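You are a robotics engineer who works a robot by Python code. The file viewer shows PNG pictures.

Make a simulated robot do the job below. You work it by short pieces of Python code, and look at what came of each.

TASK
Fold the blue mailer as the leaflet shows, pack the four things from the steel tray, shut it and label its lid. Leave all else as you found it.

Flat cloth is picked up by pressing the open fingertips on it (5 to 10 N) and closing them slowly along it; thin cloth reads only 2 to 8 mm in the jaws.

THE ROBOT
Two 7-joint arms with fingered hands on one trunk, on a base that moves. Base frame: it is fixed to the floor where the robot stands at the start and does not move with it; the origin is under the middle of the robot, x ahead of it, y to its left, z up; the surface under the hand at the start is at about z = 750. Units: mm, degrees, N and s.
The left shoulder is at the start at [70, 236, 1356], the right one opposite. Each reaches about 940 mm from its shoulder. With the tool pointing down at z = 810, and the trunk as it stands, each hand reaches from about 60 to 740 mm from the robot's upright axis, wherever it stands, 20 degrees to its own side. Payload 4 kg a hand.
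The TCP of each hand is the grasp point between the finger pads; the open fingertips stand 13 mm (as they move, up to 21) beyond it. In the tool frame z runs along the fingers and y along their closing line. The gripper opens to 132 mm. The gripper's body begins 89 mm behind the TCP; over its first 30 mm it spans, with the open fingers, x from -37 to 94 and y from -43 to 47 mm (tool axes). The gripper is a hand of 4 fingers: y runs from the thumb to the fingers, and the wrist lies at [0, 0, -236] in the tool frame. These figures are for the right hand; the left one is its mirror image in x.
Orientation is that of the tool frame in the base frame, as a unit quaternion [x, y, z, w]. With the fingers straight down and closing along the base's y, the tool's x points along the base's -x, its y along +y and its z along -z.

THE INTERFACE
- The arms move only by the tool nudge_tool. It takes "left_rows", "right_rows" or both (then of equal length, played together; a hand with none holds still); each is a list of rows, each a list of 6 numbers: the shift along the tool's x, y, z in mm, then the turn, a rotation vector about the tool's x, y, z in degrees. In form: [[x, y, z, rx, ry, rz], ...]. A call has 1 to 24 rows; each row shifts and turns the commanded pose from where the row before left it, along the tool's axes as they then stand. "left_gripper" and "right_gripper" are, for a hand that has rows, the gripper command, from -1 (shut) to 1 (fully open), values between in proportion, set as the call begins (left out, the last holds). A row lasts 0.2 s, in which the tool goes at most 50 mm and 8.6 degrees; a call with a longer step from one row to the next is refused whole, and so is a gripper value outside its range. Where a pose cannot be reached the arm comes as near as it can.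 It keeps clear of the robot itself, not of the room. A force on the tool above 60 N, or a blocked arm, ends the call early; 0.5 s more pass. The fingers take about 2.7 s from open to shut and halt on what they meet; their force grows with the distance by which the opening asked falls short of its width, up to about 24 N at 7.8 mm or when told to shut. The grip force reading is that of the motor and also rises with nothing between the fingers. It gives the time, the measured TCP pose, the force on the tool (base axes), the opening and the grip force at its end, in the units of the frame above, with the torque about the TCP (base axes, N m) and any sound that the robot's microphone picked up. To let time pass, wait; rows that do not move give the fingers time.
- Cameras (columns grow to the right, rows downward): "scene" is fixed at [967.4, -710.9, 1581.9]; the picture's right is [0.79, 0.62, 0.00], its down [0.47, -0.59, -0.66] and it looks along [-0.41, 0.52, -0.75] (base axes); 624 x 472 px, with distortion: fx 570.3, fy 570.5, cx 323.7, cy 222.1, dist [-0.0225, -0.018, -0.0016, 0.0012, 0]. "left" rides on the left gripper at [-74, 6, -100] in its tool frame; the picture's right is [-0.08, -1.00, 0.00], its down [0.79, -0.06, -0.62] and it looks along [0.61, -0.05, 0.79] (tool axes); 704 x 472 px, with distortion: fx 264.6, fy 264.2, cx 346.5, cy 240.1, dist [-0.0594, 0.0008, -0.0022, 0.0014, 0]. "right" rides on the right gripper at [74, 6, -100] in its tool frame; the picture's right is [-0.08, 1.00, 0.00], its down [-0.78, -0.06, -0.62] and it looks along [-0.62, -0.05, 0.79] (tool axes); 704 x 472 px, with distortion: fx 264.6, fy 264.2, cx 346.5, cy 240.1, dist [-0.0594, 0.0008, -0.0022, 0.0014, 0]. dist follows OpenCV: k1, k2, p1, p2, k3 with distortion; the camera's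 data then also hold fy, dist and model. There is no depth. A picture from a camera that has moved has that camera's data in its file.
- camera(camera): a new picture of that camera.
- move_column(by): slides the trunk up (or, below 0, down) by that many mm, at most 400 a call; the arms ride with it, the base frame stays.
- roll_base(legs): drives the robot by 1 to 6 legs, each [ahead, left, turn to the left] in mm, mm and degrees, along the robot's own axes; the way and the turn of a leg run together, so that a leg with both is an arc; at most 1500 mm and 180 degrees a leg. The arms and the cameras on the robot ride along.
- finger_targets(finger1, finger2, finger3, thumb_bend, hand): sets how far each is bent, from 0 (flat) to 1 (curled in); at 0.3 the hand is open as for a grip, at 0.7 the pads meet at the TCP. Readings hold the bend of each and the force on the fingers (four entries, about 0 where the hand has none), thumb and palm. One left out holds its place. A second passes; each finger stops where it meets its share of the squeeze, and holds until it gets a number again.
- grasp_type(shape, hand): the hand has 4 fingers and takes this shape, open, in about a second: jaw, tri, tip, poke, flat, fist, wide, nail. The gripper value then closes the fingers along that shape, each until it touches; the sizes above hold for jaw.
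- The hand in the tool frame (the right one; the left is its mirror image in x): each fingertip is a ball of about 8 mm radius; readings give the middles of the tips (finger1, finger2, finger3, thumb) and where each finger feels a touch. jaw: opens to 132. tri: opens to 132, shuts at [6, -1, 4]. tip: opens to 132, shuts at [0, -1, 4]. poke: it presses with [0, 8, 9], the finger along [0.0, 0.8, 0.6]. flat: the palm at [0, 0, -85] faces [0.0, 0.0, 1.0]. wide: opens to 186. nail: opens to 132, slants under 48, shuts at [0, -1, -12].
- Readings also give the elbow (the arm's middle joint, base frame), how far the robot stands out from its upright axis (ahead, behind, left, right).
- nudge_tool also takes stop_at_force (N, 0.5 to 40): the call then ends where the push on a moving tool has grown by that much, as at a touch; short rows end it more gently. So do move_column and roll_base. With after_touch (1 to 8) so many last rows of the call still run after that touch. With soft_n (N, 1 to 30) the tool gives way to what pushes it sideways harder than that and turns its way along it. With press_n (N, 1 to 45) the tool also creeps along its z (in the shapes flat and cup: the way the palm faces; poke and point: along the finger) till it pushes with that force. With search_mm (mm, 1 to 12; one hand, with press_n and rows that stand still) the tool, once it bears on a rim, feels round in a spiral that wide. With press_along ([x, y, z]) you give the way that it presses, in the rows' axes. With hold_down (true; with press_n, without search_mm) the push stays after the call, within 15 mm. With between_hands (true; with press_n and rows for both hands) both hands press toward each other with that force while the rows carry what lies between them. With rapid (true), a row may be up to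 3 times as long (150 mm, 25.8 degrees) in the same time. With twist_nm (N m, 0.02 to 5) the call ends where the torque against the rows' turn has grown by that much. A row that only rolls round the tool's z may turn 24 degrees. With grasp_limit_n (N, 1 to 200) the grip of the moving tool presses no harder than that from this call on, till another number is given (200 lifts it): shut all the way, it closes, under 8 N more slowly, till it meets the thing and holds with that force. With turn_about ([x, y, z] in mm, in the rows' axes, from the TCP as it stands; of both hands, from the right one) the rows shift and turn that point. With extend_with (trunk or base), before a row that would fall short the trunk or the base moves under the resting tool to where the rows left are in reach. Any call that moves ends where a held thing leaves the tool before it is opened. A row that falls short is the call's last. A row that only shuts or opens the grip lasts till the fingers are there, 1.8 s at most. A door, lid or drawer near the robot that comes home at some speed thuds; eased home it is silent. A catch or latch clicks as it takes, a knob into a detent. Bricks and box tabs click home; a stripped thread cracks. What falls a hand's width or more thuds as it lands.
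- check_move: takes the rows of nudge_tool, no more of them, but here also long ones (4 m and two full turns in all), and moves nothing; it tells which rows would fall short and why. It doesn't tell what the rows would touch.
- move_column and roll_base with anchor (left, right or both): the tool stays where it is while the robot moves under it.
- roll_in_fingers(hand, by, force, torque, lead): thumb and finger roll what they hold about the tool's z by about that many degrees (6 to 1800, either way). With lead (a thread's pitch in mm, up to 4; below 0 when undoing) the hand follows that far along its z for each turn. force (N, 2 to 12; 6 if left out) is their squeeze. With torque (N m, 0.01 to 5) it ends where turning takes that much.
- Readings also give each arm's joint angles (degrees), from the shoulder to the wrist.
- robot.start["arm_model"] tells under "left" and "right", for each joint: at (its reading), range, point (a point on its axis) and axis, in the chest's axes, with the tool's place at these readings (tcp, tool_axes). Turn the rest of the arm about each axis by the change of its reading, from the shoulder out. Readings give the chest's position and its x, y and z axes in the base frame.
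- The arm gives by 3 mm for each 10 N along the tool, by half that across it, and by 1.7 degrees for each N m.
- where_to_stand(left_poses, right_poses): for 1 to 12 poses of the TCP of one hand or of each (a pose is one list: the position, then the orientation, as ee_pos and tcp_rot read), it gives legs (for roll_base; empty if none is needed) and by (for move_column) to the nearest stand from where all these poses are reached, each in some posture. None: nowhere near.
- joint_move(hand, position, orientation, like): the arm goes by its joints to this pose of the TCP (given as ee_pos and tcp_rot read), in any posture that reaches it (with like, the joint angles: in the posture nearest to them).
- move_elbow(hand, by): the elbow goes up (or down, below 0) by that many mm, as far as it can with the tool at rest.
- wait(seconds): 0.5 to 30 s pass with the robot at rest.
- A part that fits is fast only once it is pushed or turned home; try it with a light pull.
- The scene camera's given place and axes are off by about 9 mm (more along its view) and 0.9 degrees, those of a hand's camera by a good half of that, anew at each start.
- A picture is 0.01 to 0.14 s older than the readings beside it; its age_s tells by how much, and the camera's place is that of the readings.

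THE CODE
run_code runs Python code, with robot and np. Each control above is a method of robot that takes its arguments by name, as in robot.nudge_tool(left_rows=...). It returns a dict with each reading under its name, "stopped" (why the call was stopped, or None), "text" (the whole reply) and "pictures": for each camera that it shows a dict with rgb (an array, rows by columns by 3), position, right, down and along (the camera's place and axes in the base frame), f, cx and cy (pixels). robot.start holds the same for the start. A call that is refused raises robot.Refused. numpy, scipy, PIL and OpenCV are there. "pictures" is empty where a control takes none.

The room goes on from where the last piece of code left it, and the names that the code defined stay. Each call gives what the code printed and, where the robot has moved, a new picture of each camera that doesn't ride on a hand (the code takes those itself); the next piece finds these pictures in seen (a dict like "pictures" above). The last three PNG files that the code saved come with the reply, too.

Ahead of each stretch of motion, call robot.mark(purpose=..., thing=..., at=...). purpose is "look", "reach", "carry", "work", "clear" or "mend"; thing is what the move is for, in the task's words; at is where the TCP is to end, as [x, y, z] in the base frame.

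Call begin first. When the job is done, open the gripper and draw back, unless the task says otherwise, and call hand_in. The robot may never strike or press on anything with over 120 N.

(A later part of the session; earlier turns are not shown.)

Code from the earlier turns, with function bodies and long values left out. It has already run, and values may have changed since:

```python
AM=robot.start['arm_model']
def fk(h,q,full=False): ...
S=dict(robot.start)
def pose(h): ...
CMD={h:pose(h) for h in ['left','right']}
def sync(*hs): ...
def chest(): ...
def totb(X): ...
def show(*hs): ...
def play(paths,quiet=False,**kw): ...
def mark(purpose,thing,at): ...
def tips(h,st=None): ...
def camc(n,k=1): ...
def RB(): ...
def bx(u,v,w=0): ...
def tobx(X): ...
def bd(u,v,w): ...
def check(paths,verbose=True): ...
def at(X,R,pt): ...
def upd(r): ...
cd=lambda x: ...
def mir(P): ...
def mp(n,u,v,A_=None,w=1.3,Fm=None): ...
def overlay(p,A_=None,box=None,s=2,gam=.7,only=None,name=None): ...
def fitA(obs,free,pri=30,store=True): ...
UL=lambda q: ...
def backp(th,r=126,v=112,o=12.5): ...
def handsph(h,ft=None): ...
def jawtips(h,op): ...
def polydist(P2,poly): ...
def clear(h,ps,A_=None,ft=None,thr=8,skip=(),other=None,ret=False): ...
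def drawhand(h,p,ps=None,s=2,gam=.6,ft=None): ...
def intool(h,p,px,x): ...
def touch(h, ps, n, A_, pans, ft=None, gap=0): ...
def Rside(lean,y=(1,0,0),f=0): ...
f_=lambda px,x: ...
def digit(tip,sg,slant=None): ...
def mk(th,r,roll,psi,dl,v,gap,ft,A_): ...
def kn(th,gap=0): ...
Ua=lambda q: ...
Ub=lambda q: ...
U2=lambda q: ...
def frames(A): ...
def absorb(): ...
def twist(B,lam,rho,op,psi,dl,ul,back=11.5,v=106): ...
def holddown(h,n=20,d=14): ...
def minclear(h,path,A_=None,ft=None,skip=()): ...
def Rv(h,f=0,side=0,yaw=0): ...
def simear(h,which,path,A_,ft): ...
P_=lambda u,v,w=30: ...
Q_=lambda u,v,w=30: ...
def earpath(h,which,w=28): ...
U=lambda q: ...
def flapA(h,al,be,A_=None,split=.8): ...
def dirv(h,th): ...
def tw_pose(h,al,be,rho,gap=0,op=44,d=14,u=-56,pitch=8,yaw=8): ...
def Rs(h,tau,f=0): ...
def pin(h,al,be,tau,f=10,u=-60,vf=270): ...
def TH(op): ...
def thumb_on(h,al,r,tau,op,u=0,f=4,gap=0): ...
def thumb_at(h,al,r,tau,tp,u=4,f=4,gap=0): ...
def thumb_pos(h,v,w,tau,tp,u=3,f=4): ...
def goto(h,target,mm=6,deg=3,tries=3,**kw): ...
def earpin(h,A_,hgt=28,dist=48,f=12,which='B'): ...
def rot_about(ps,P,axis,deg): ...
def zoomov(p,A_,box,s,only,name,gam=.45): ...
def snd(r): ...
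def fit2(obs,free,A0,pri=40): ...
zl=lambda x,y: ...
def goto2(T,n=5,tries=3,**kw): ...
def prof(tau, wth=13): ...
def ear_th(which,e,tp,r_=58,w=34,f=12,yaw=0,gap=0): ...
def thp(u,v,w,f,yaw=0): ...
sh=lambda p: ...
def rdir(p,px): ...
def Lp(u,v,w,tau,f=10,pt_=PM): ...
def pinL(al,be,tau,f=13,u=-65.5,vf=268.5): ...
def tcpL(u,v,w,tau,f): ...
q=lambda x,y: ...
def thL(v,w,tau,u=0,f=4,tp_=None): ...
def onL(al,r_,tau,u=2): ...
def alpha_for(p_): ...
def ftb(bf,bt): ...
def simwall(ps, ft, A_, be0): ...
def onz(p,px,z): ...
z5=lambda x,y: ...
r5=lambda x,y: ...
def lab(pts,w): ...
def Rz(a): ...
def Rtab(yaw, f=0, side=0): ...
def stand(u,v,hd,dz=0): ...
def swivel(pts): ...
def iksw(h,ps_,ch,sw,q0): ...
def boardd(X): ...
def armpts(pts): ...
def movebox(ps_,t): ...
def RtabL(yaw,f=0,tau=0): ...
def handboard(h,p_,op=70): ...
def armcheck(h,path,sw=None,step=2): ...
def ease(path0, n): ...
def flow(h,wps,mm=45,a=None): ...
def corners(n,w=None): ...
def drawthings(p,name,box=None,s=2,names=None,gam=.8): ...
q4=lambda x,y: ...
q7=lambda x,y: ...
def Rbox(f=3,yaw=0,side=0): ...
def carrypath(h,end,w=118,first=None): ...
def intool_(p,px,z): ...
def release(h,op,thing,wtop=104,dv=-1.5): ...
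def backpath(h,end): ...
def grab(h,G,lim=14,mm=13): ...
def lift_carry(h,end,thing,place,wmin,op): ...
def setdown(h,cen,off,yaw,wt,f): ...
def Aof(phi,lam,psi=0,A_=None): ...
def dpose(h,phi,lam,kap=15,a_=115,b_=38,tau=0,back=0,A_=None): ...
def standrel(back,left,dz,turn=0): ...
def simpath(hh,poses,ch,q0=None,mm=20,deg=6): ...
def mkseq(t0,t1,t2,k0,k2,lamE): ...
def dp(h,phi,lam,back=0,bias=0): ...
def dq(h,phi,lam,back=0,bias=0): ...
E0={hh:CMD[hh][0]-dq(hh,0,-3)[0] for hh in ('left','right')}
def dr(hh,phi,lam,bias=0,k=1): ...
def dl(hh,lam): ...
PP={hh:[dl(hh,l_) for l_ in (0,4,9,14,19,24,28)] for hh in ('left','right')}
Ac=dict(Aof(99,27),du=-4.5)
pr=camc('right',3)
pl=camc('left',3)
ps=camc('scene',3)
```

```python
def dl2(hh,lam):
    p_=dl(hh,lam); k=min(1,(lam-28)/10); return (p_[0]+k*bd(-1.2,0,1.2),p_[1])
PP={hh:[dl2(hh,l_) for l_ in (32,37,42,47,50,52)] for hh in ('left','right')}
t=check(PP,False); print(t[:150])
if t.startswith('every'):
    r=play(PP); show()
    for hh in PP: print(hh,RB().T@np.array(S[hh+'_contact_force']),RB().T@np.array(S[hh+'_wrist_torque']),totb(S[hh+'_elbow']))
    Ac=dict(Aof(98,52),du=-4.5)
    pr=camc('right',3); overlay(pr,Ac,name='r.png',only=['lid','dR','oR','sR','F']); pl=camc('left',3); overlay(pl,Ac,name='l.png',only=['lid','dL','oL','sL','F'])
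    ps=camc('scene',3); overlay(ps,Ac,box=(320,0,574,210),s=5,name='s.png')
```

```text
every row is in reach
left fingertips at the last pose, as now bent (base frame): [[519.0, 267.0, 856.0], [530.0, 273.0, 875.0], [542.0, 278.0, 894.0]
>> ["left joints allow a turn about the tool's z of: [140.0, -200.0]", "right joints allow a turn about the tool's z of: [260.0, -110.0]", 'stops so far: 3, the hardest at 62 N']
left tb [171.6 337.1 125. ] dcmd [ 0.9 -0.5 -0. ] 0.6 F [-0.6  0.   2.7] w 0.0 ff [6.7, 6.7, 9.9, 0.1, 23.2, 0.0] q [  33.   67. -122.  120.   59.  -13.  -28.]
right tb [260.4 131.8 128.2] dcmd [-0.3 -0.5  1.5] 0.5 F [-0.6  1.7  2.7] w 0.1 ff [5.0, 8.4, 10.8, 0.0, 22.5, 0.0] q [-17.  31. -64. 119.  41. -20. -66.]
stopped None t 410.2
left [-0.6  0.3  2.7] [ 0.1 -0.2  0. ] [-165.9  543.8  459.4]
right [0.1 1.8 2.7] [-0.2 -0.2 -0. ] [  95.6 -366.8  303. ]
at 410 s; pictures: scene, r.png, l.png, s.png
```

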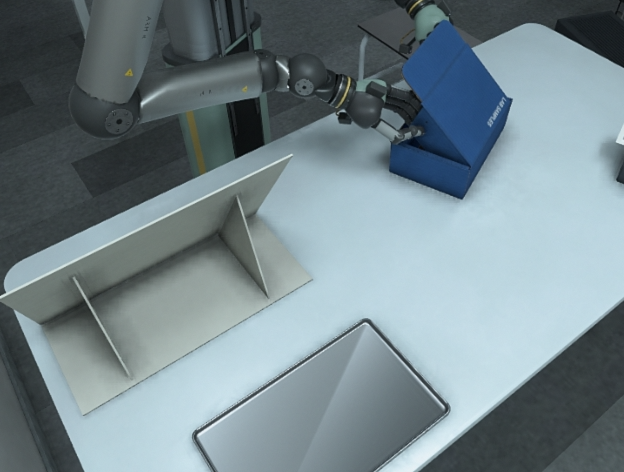

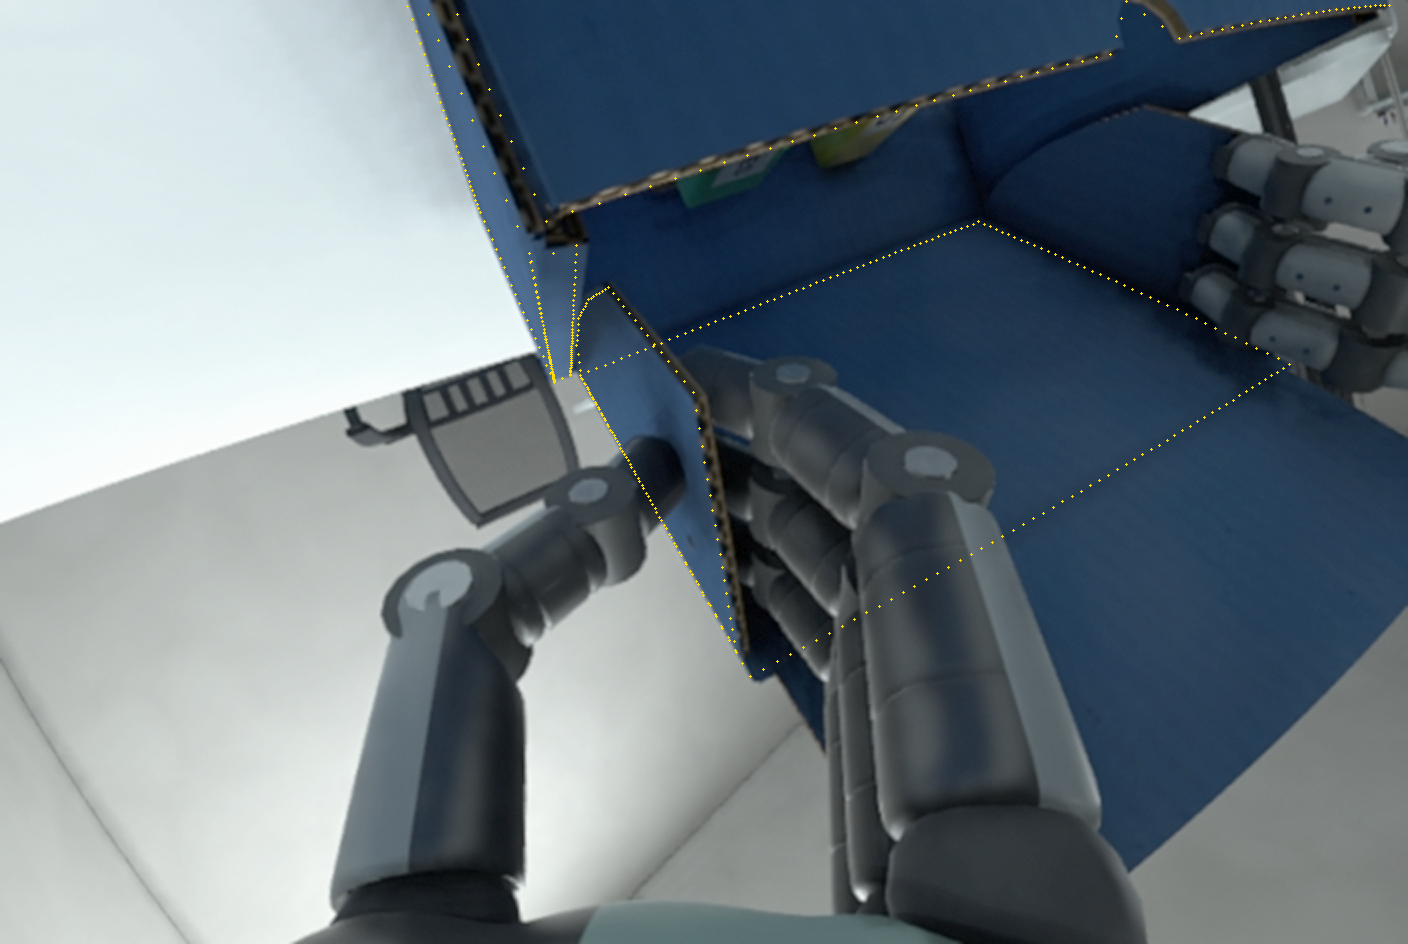

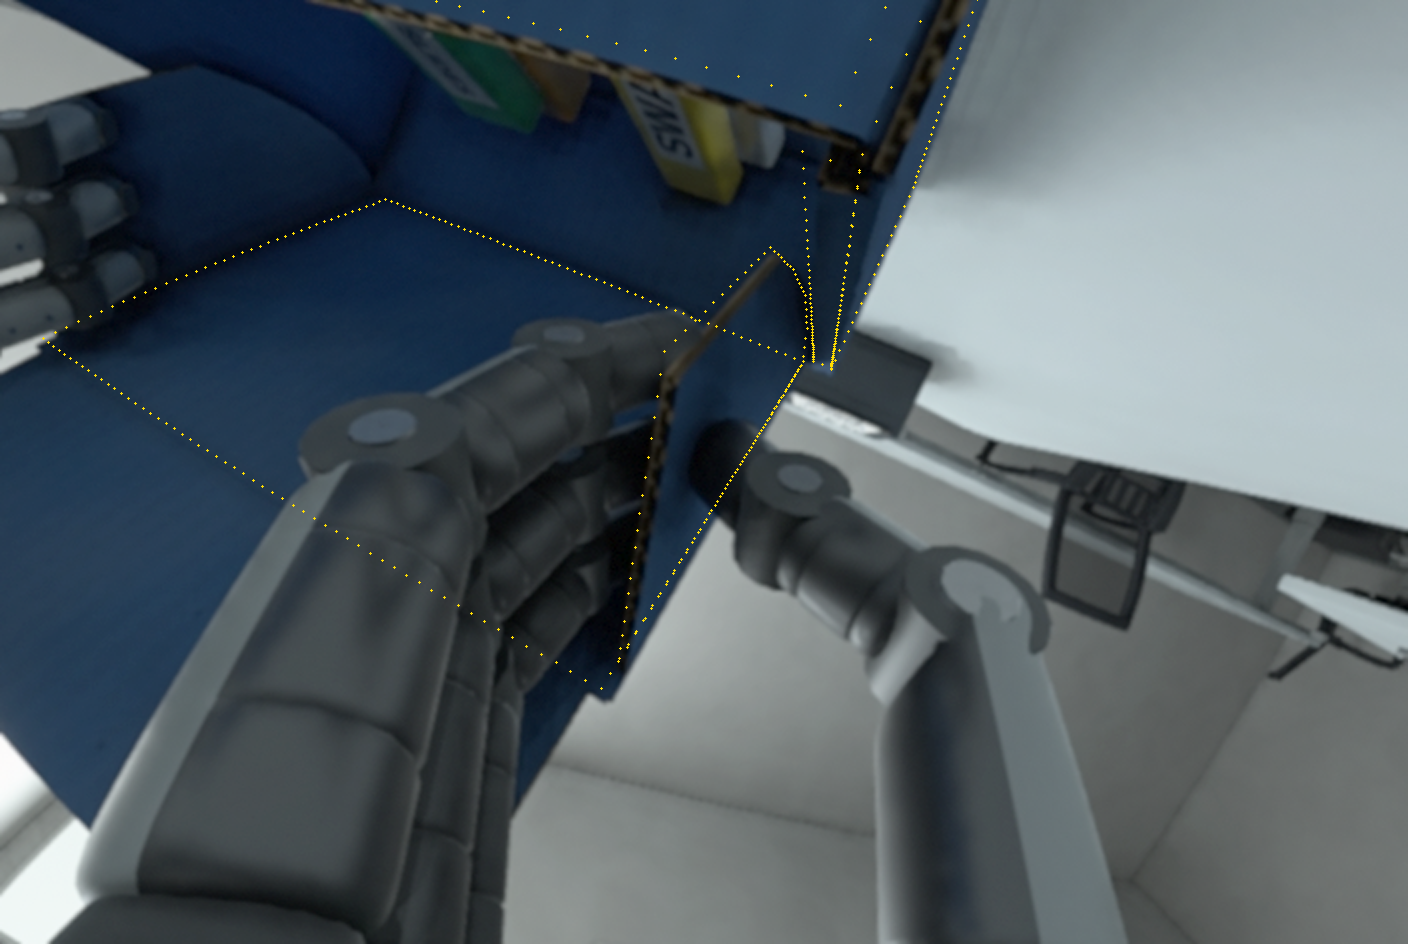

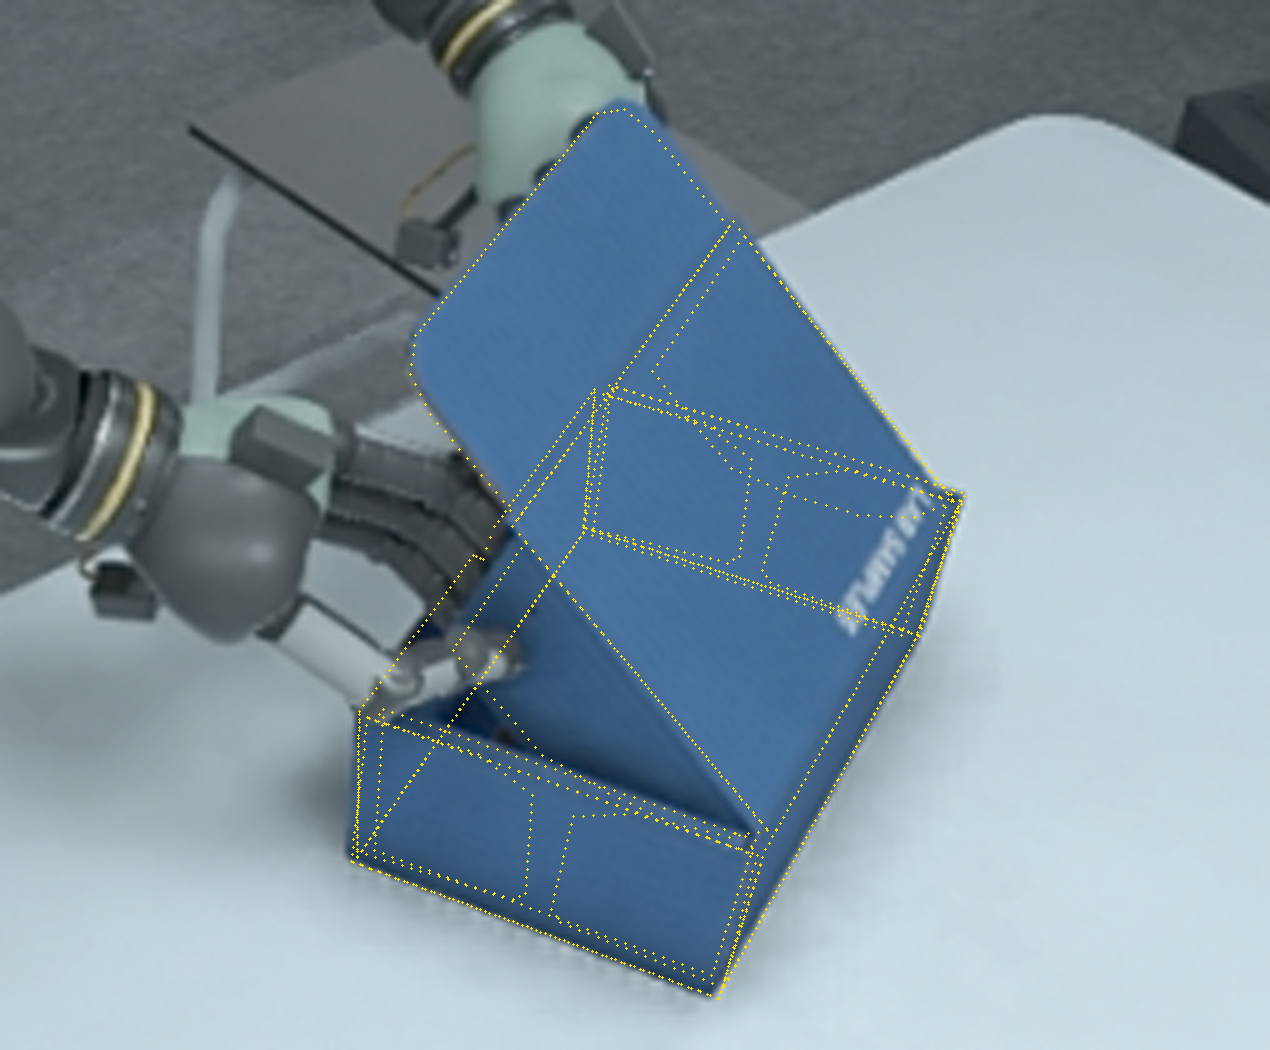

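```python
A=dict(Aof(98,52),du=-4.8); absorb()
def Ath(th,psi,phi=90): return dict(A,dL=phi,dR=phi,lid=180-A['B']-th,tuck=psi)
def tuckpose(th,psi,L_,f,tau=28,v=-10,gap=0,op=110):
    Aa=Ath(th,psi); X=mp('tuck',313+L_,v,Aa,w=-(8.6+gap)); return at(X,Rs('right',tau,f),TH(op))
TS=[(41,0,62,5),(41,25,59,9),(41,50,56,14),(41,75,53,19),(40,104,49,25),(30,104,47,27),(21,104,45,28)]
for tau,op in ((28,110),(35,110),(22,132)):
    print(tau,op)
    for th,psi,L_,f in TS:
        p_=tuckpose(th,psi,L_,f,tau,op=op); print('  ',(th,psi),tobx(p_[0]).round(0),tobx(p_[0]+p_[1]@np.array(TH(op))).round(0),clear('right',p_,Ath(th,psi),ft=jawtips('right',op),thr=16))
lim=np.array(AM['right']['range'])
def fam(hh,p_,q0,sws,ch=None):
    q_=np.array(q0,float); lim=np.array(AM[hh]['range'])
    for sw in sws:
        q_,e,pts,s_=iksw(hh,p_,ch or chest(),sw,q_)
        print(f'    sw{s_:.0f} e{e:.1f} m{np.minimum(q_-lim[:,0],lim[:,1]-q_).min():.0f} c{boardd(armpts(pts)).min()-55:.0f}',q_.round(0),totb(pts[3]).round(0))
qn=S['right_joint angles']; print(swivel(fk('right',qn,True)[2]),swivel(fk('left',S['left_joint angles'],True)[2]))
for nm,p_ in (('out',(bx(-80,-190,190),Rs('right',28,45))),('start',tuckpose(*TS[0])),('mid',tuckpose(*TS[3])),('end',tuckpose(*TS[-1]))):
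    print(nm); fam('right',p_,qn,(30,50,70,90,110))
```

```text
box [249.1 250.    0. ] 9.597228687573116
28 110
   (41, 0) [-76.  46. 264.] [-75. -10. 230.] tuck:thtip-1
   (41, 25) [-90.  46. 242.] [-89. -10. 208.] tuck:thtip-1
   (41, 50) [-93.  46. 217.] [-92. -10. 183.] tuck:thtip-1
   (41, 75) [-86.  46. 194.] [-85. -10. 161.] tuck:thtip-1
   (40, 104) [-69.  46. 174.] [-67. -10. 140.] tuck:thtip-1
   (30, 104) [-77.  46. 149.] [-75. -10. 115.] tuck:thtip-1
   (21, 104) [-80.  46. 126.] [-78. -10.  92.] F:thtip+5 lid:f2tip+13 tuck:thtip-1
35 110
   (41, 0) [-76.  41. 271.] [-75. -10. 230.] tuck:thtip-1
   (41, 25) [-90.  41. 248.] [-89. -10. 208.] tuck:thtip-1
   (41, 50) [-93.  41. 224.] [-92. -10. 183.] tuck:thtip-1
   (41, 75) [-86.  41. 201.] [-85. -10. 161.] tuck:thtip-1
   (40, 104) [-69.  41. 181.] [-67. -10. 140.] tuck:thtip-1
   (30, 104) [-77.  41. 156.] [-75. -10. 115.] tuck:thtip-1
   (21, 104) [-80.  41. 133.] [-78. -10.  92.] F:thtip+5 tuck:thtip-1
22 132
   (41, 0) [-76.  59. 262.] [-75. -10. 230.] tuck:thtip-1
   (41, 25) [-90.  59. 240.] [-89. -10. 208.] tuck:thtip-1
   (41, 50) [-93.  59. 215.] [-92. -10. 183.] tuck:thtip-1
   (41, 75) [-86.  59. 193.] [-85. -10. 161.] tuck:thtip-1
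   (40, 104) [-69.  59. 172.] [-67. -10. 140.] tuck:thtip-1
   (30, 104) [-77.  59. 147.] [-75. -10. 115.] tuck:thtip-1
   (21, 104) [-80.  59. 124.] [-78. -10.  92.] F:thtip+5 lid:f2tip+15 tuck:thtip-1
6.017517235172419 -130.47953231307514
out
    sw30 e0.0 m3 c114 [ -8.  48. -79. 141.  61. -40. -57.] [ 166. -421.  353.]
    sw50 e0.0 m2 c52 [  19.   46. -112.  141.   82.  -42.  -54.] [ 260. -370.  357.]
    sw58 e0.8 m0 c53 [  26.   46. -119.  141.   84.  -43.  -51.] [ 284. -359.  366.]
    sw64 e1.8 m0 c59 [  31.   46. -124.  141.   84.  -43.  -47.] [ 301. -354.  377.]
    sw71 e2.7 m0 c63 [  36.   46. -130.  141.   84.  -43.  -44.] [ 317. -347.  388.]
start
    sw24 e0.2 m0 c64 [  27.    1.  -77.  121.   78. -115.  -75.] [ 232. -101.  300.]
    sw28 e1.0 m0 c61 [  29.    2.  -80.  121.   82. -115.  -76.] [244. -99. 306.]
    sw30 e1.4 m0 c60 [  31.    2.  -81.  122.   84. -115.  -75.] [251. -97. 310.]
    sw30 e1.7 m0 c60 [  32.    2.  -82.  122.   84. -115.  -74.] [255. -97. 312.]
    sw31 e2.0 m0 c59 [  32.    2.  -83.  122.   84. -115.  -73.] [258. -96. 314.]
mid
    sw21 e0.7 m0 c63 [ 19.   4. -89. 119.  84. -88. -76.] [ 193. -137.  277.]
    sw27 e1.5 m0 c51 [ 24.   4. -93. 119.  84. -90. -70.] [ 218. -130.  287.]
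    sw32 e2.3 m0 c45 [ 28.   5. -97. 120.  84. -92. -65.] [ 237. -123.  296.]
    sw36 e3.0 m0 c43 [  31.    5. -100.  120.   84.  -93.  -61.] [ 252. -117.  305.]
    sw40 e3.7 m0 c46 [  34.    5. -103.  120.   84.  -94.  -57.] [ 265. -110.  314.]
end
    sw30 e0.0 m31 c26 [ 21.  15. -95. 113.  40. -71. -24.] [ 229. -193.  285.]
    sw50 e0.0 m29 c19 [  38.   16. -104.  115.   11.  -74.   18.] [ 308. -165.  333.]
    sw70 e0.0 m30 c105 [  53.    9. -109.  114.  -29.  -73.   68.] [ 353. -103.  391.]
    sw90 e0.0 m22 c191 [  66.   -1. -118.  113.  -47.  -68.  101.] [362. -31. 454.]
    sw110 e0.0 m11 c259 [  78.  -12. -128.  112.  -50.  -62.  123.] [345.  32. 519.]
at 410 s; pictures: none, as the robot has not moved
```

```python
ch=standrel(0,0,80)
TS=[(41,0,63,30),(41,25,60,31),(41,50,56,32),(41,75,52,33),(40,104,47,34),(30,104,45,35),(21,104,44,35)]
for th,psi,L_,f in TS:
    p_=tuckpose(th,psi,L_,f); print('  ',(th,psi),tobx(p_[0]).round(0),clear('right',p_,Ath(th,psi),ft=jawtips('right',110),thr=16))
for nm,p_ in (('out',(bx(-85,-185,245),Rs('right',26,55))),('start',tuckpose(*TS[0],gap=10)),('mid',tuckpose(*TS[3])),('end',tuckpose(*TS[-1]))):
    print(nm); fam('right',p_,qn,(0,15,30,50,70),ch)
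def stoppose(f=-12,tau=8,v=0,w=45,gap=0,op=110):
    return at(bx(80.5+8.5+gap+w*cd(A['B']),v,w),Rs('left',tau,f),jawtips('left',op)[0])
p_=stoppose(); print(tobx(p_[0]),clear('left',p_,Ath(41,0),ft=jawtips('left',110),thr=25,other=('right',tuckpose(*TS[0]),jawtips('right',110))))
fam('left',p_,[70,40,-110,60,-40,0,60],(-130,-110,-90,-70),ch)
fam('left',pose('left'),S['left_joint angles'],(-130,-110,-90),ch)
```

```text
(41, 0) [-78.  46. 264.] tuck:thtip-1
   (41, 25) [-92.  46. 242.] tuck:thtip-1
   (41, 50) [-94.  46. 217.] tuck:thtip-1
   (41, 75) [-86.  46. 195.] tuck:thtip-1
   (40, 104) [-69.  46. 175.] tuck:thtip-1
   (30, 104) [-77.  46. 151.] tuck:thtip-1
   (21, 104) [-80.  46. 127.] F:thtip+6 lid:f2tip+14 tuck:thtip-1
out
    sw-0 e0.0 m12 c190 [-21.  39. -72. 132.  61. -23. -63.] [  92. -410.  413.]
    sw15 e0.0 m7 c148 [ -3.  41. -93. 131.  77. -26. -61.] [ 165. -386.  405.]
    sw24 e0.3 m0 c124 [   6.   41. -104.  131.   84.  -28.  -59.] [ 200. -367.  404.]
    sw28 e1.1 m0 c121 [   8.   41. -106.  131.   84.  -29.  -57.] [ 211. -366.  407.]
    sw32 e2.0 m0 c119 [  11.   42. -108.  131.   84.  -30.  -56.] [ 221. -365.  411.]
start
    sw-0 e0.0 m1 c173 [  2.  -1. -80. 117.  83. -66. -90.] [  94. -154.  340.]
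    sw12 e0.6 m0 c127 [ 11.   3. -88. 117.  84. -71. -80.] [ 149. -151.  345.]
    sw32 e0.7 m0 c89 [  26.    6. -101.  117.   84.  -78.  -62.] [ 231. -132.  371.]
    sw47 e0.1 m23 c101 [  39.   12. -106.  121.   47.  -83.  -15.] [ 301. -142.  411.]
    sw56 e1.1 m0 c142 [  45.    3. -118.  118.   84.  -87.  -39.] [304. -84. 430.]
mid
    sw0 e0.0 m27 c169 [ -2.   8. -80. 109.  57. -54. -60.] [  95. -210.  338.]
    sw15 e0.0 m23 c115 [ 10.  10. -92. 109.  61. -60. -49.] [ 159. -195.  344.]
    sw30 e0.0 m22 c80 [  22.   11. -104.  109.   62.  -66.  -36.] [ 219. -172.  362.]
    sw50 e0.0 m30 c97 [  38.    9. -117.  109.   54.  -74.  -11.] [ 288. -134.  403.]
    sw70 e0.0 m25 c172 [  54.    7. -122.  112.    7.  -78.   44.] [346. -92. 468.]
end
    sw-0 e0.0 m32 c169 [ -3.   9. -78.  98.  45. -45. -46.] [  95. -217.  338.]
    sw15 e0.0 m34 c118 [  9.  11. -91.  97.  49. -51. -35.] [ 155. -204.  343.]
    sw30 e0.0 m34 c83 [  20.   11. -104.   97.   50.  -57.  -22.] [ 210. -181.  358.]
    sw50 e0.0 m28 c88 [  35.    9. -119.   98.   46.  -65.   -1.] [ 272. -138.  392.]
    sw70 e0.0 m17 c149 [  49.    3. -130.   99.   29.  -71.   30.] [317. -86. 441.]
[114.1  62.4  36.3] table:thtip+13 B:f1tip+1 lid:f1M+5 eBL:thtip+22 oL:thtip+22
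    sw-130 e0.0 m28 c534 [  63.   13. -114.   43.  -56.   15.   34.] [146. 408. 519.]
    sw-110 e0.0 m15 c532 [ 53.  13. -81.  33. -69.  -8.  13.] [130. 394. 485.]
    sw-90 e0.0 m11 c530 [ 47.  11. -55.  29. -73. -30.   0.] [117. 384. 464.]
    sw-70 e0.0 m12 c527 [ 42.  10. -36.  30. -72. -46.  -9.] [104. 377. 447.]
    sw-130 e0.0 m25 c549 [  25.   57. -116.  102.   59.  -10.  -21.] [-154.  517.  488.]
    sw-110 e0.0 m40 c549 [ -6.  59. -74. 104.  41.  -2. -30.] [-235.  484.  480.]
    sw-90 e0.0 m37 c549 [-29.  50. -39. 106.  21.   3. -41.] [-298.  422.  464.]
at 410 s; pictures: none, as the robot has not moved
```

```python
h='right'; sync(h); a=CMD[h]; zt=a[1][:,2]
A=Ath(40,0,92)
rows=[(a[0]-zt*d+bd(0,-dv,0),a[1]) for d,dv in ((.3,.3),(.8,1),(2,2),(7,3),(18,3),(34,3))]
OUT=(bx(-88,-188,168),Rs('right',26,54))
path=rows+flow(h,[(a[0]-zt*52+bd(0,-12,0),a[1]),OUT],mm=24,a=rows[-1])
print([clear(h,p_,A,ft=jawtips(h,min(40,6*i)),thr=4) for i,p_ in enumerate(path)])
t=check({h:path},False); print(t[:100])
if t.startswith('every'):
    mark('clear',"the right side flap of the mailer's lid",OUT[0])
    r=play({h:path},right_gripper=44/66-1,grasp_limit_n=200)
    if r['stopped'] and 'left the tool' in r['stopped']:
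        r=play({h:flow(h,[(a[0]-zt*52+bd(0,-12,0),a[1]),OUT],mm=18)},right_gripper=44/66-1)
    show(); print(totb(S['right_elbow']))
    pl=camc('left',2); overlay(pl,A,name='l.png',only=['lid','dL','dR','oL','sL','F'])
    ps=camc('scene',3); overlay(ps,A,box=(320,0,574,210),s=5,name='s.png')
```

```text
['dR:thtip-5', 'dR:thtip-1', 'dR:f3tip+2', 'dR:f3tip+2', 'dR:f3tip+1', '', '', '', '', '']
every row is in reach
right fingertips at the last pose, as now bent (base frame): [[513.0, -8.0, 89
>> ["right joints allow a turn about the tool's z of: [240.0, -110.0]", 'stops so far: 3, the hardest at 62 N']
left tb [171.7 336.9 125. ] dcmd [ 1.  -0.7 -0. ] 0.8 F [0.  1.6 4. ] w 0.5 ff [7.9, 6.2, 9.4, 0.0, 24.4, 0.1] q [  33.   67. -122.  120.   60.  -13.  -28.]
right tb [246.3  44.5 167.6] dcmd [ 1.   2.1 -0.4] 0.6 F [ 0.3  0.2 -0.1] w 45.2 ff [0.1, 0.0, 0.0, 0.1, 0.0, 0.1] q [-29.  37. -62. 134.  54. -23. -65.]
stopped None t 414.4
[  58.9 -421.   343. ]
at 414 s; pictures: scene, l.png, s.png
```

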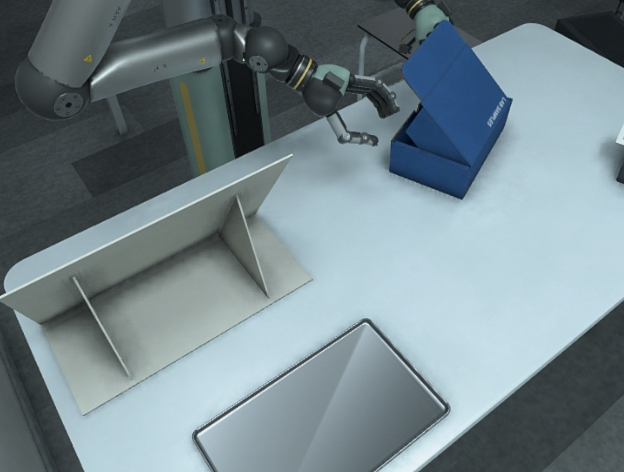

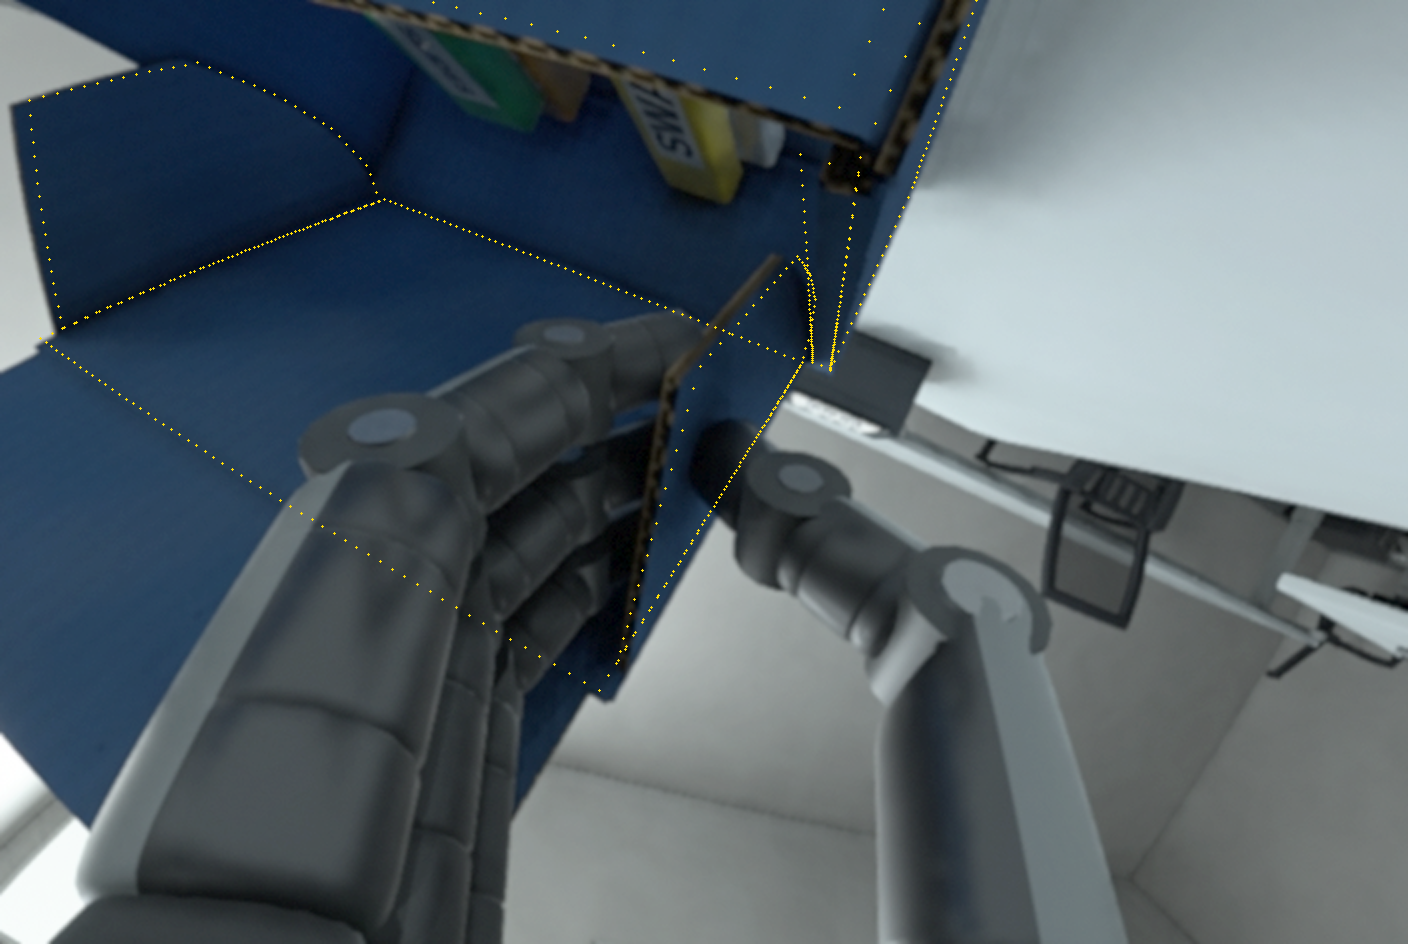

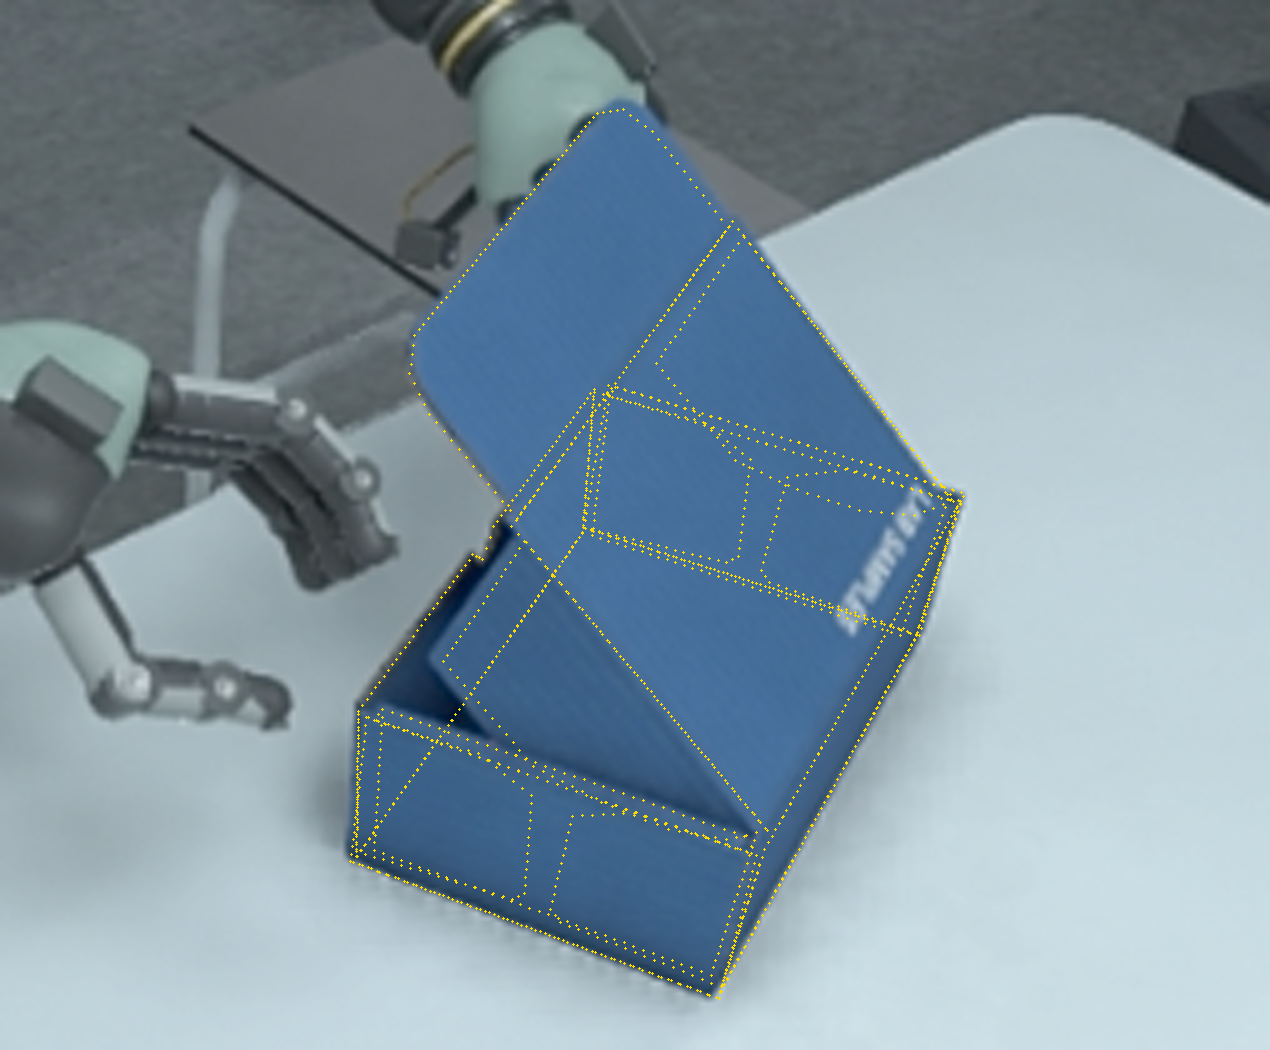

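```python
st=tuckpose(40,0,63,30,gap=4)
mark('reach',"the tuck flap of the mailer's lid",st[0])
r=upd(robot.move_column(by=80,anchor='left')); print(r['stopped'],S['chest position']); print(RB().T@(pose('left')[0]-CMD['left'][0])); sync('right'); show()
a=CMD[h]; tp_=np.array(TH(110))
m1=at(bx(-90,-175,252),Rs('right',28,44),tp_); m2=at(bx(-80,-60,252),Rs('right',28,34),tp_)
path=flow(h,[m1,m2,st],mm=40)
print([round(minclear(h,[p_],A,ft=jawtips(h,min(110,44+7*i)))) for i,p_ in enumerate(path)],[round(min(clear(h,p_,A,ft=jawtips(h,110),other=('left',pose('left')),ret=True)[0]['other'])) for p_ in path])
t=check({h:path+[tuckpose(*x) for x in TS]},False); print(t[:200])
```

```text
None [208.5, 5.6, 1434.5]
[ 0.7 -1.6  0.3]
left tb [172.  336.4 125.3] dcmd [ 1.3 -1.2  0.3] 0.7 F [-0.9  0.4  3.9] w 0.5 ff [8.0, 6.3, 9.2, 0.0, 24.2, 0.0] q [  29.   56. -122.  103.   63.  -11.  -20.]
right tb [245.6  44.5 247. ] dcmd [0. 0. 0.] 0.0 F [-0.3 -0.1  0.9] w 45.2 ff [0.1, 0.0, 0.0, 0.1, 0.0, 0.0] q [-29.  37. -62. 134.  54. -23. -65.]
stopped None t 416.1
[38, 42, 50, 36, 25, 23, 21, 11, 4] [208, 198, 184, 160, 135, 111, 92, 74, 62]
right hand would fall short: row 4, 5, 6, 7 (row 4: the arm would meet the robot's body; short by 24.0 mm and 2.0 degrees; another posture of the arm reaches the last pose; with extend_with the robot
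at 416 s; pictures: scene
```

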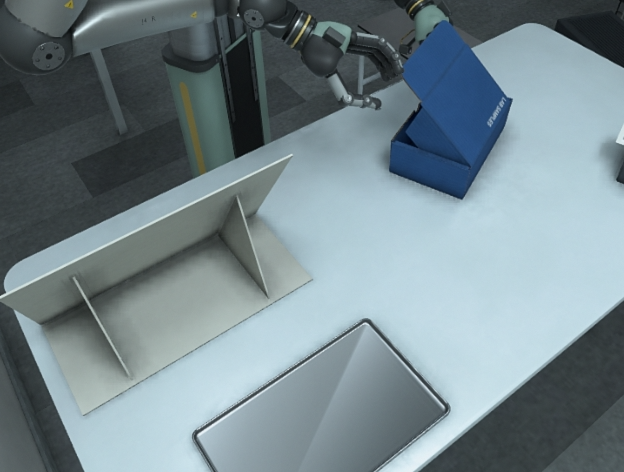

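```python
for f1,f2,f0,tau,v in [(32,26,26,28,-10),(28,22,22,28,-20),(28,24,24,34,-20),(24,18,18,30,-20)]:
    TS=[(40.5,0,63,f0),(41,25,60,f0+1),(41,50,56,f0+3),(41,75,52,f0+5),(40,104,47,f0+7),(30,104,45,f0+8),(21,104,44,f0+9)]
    st=tuckpose(40,0,63,f0,tau,v,gap=4)
    m1=at(bx(-78,-190,250),Rs('right',tau,f1),tp_); m2=at(bx(-74,-70,252),Rs('right',tau,f2),tp_)
    path=flow(h,[m1,m2,st],mm=40)
    print((f1,f2,f0,tau,v),len(path),[round(minclear(h,[p_],A,ft=jawtips(h,min(110,44+7*i)))) for i,p_ in enumerate(path)])
    print('   ',check({h:path+[tuckpose(*x,tau,v) for x in TS]},False).split('\n')[0][:220])
```

```text
(32, 26, 26, 28, -10) 10 [40, 41, 48, 53, 39, 27, 25, 20, 11, 3]
    right hand would fall short: row 5, 6, 7, 8 (row 5: the arm would meet the robot's body; short by 10.0 mm and 1.0 degrees; another posture of the arm reaches the last pose; with extend_with the robot looks for a place fr
(28, 22, 22, 28, -20) 10 [41, 41, 47, 53, 49, 29, 25, 22, 12, 3]
    right hand would fall short: row 4, 7 (row 4: joint 4 at its end (1 is at the shoulder); short by 14.0 mm and 5.0 degrees; another posture of the arm reaches the last pose; with extend_with the robot looks for a place fr
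(28, 24, 24, 34, -20) 11 [42, 44, 52, 60, 66, 41, 27, 24, 20, 10, 3]
    right hand would fall short: row 4 (row 4: joint 4 at its end (1 is at the shoulder); short by 11.0 mm and 4.0 degrees; another posture of the arm reaches the last pose; with extend_with the robot looks for a place from 
(24, 18, 18, 30, -20) 11 [42, 43, 48, 54, 60, 45, 27, 24, 20, 10, 3]
    right hand would fall short: row 4, 5 (row 4: joint 4 at its end (1 is at the shoulder); short by 11.0 mm and 4.0 degrees; another posture of the arm reaches the last pose; with extend_with the robot looks for a place fr
at 416 s; pictures: scene
```

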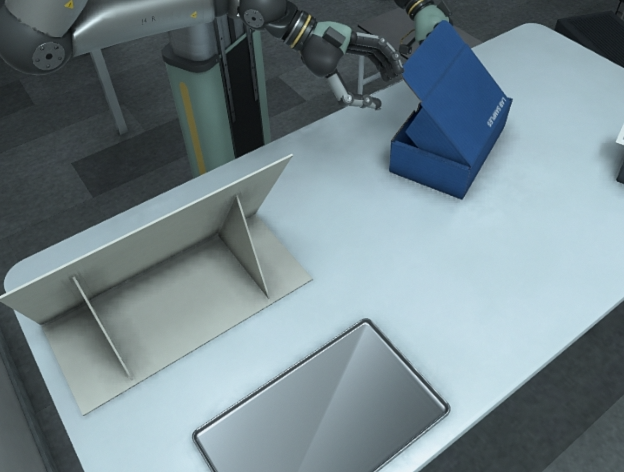

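```python
best=None
for u1,w1,f1,f0,tau,v in [(-35,215,30,26,30,-15),(-25,208,28,24,32,-20),(-25,208,34,26,28,-10),(-15,200,30,24,30,-15)]:
    TS=[(40.5,0,63,f0),(41,25,60,f0+1),(41,50,56,f0+3),(41,75,52,f0+5),(40,104,47,f0+7),(30,104,45,f0+8),(21,104,44,f0+9)]
    st=tuckpose(40,0,63,f0,tau,v,gap=4)
    m0=at(bx(-55,-228,222),Rs('right',tau,44),tp_); m1=at(bx(u1,-170,w1+6),Rs('right',tau,f1+4),tp_); m2=at(bx(u1-12,-70,w1+10),Rs('right',tau,f0+1),tp_)
    path=flow(h,[m0,m1,m2,st],mm=36)
    t=check({h:path+[tuckpose(*x,tau,v) for x in TS]},False).split('\n')[0]
    cl=[round(minclear(h,[p_],A,ft=jawtips(h,min(110,44+7*i)))) for i,p_ in enumerate(path)]
    print((u1,w1,f1,f0,tau,v),len(path),cl,'\n   ',t[:220])
    if best is None and t.startswith('every') and min(cl[:-2])>=10: best=(path,TS,tau,v)
```

```text
(-35, 215, 30, 26, 30, -15) 11 [41, 40, 38, 40, 42, 28, 24, 20, 14, 7, 3] 
    every row is in reach
(-25, 208, 28, 24, 32, -20) 11 [42, 42, 42, 43, 46, 31, 26, 21, 14, 7, 3] 
    every row is in reach
(-25, 208, 34, 26, 28, -10) 11 [40, 38, 35, 39, 40, 29, 25, 19, 13, 7, 3] 
    every row is in reach
(-15, 200, 30, 24, 30, -15) 12 [41, 40, 39, 41, 45, 33, 27, 23, 17, 11, 6, 3] 
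    every row is in reach
at 416 s; pictures: scene
```

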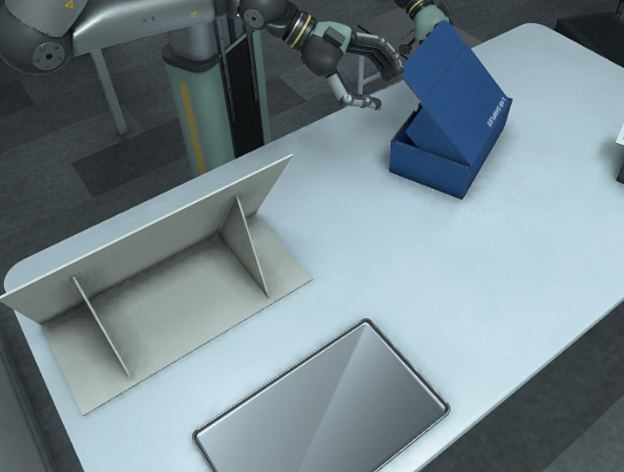

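```python
path,TS,TAU,TV=best
r=play({h:path},right_gripper=110/66-1); show(); print(totb(S['right_elbow']),tobx(tips(h)).round(1),tobx(path[-1][0]+path[-1][1]@tp_))
pr=camc('right',3); overlay(pr,A,name='r.png',only=['lid','tuck','F'])
ps=camc('scene',3); overlay(ps,A,box=(320,0,574,210),s=5,name='s.png')
```

```text
>> ["right joints allow a turn about the tool's z of: [80.0, -310.0]", 'stops so far: 3, the hardest at 62 N']
left tb [172.1 336.9 125.1] dcmd [ 1.4 -0.7  0.1] 0.6 F [-1.4  0.8  3. ] w 0.5 ff [8.6, 6.1, 9.8, 0.0, 25.1, 0.1] q [  29.   56. -122.  102.   63.  -11.  -20.]
right tb [162.  254.6 267.1] dcmd [0.3 0.4 0.4] 0.3 F [ 0.2 -0.5 -0.4] w 109.6 ff [0.0, 0.0, 0.1, 0.0, 0.1, 0.1] q [ 20.  14. -91. 122.  47. -77. -35.]
stopped None t 419.3
[ 229.1 -195.9  363. ] [[-95.8 102.  285.3]
 [-75.2  97.4 293.6]
 [-54.4  91.9 302.6]
 [-76.  -15.2 231. ]] [-76.3 -15.  231.1]
at 419 s; pictures: scene, r.png, s.png
```

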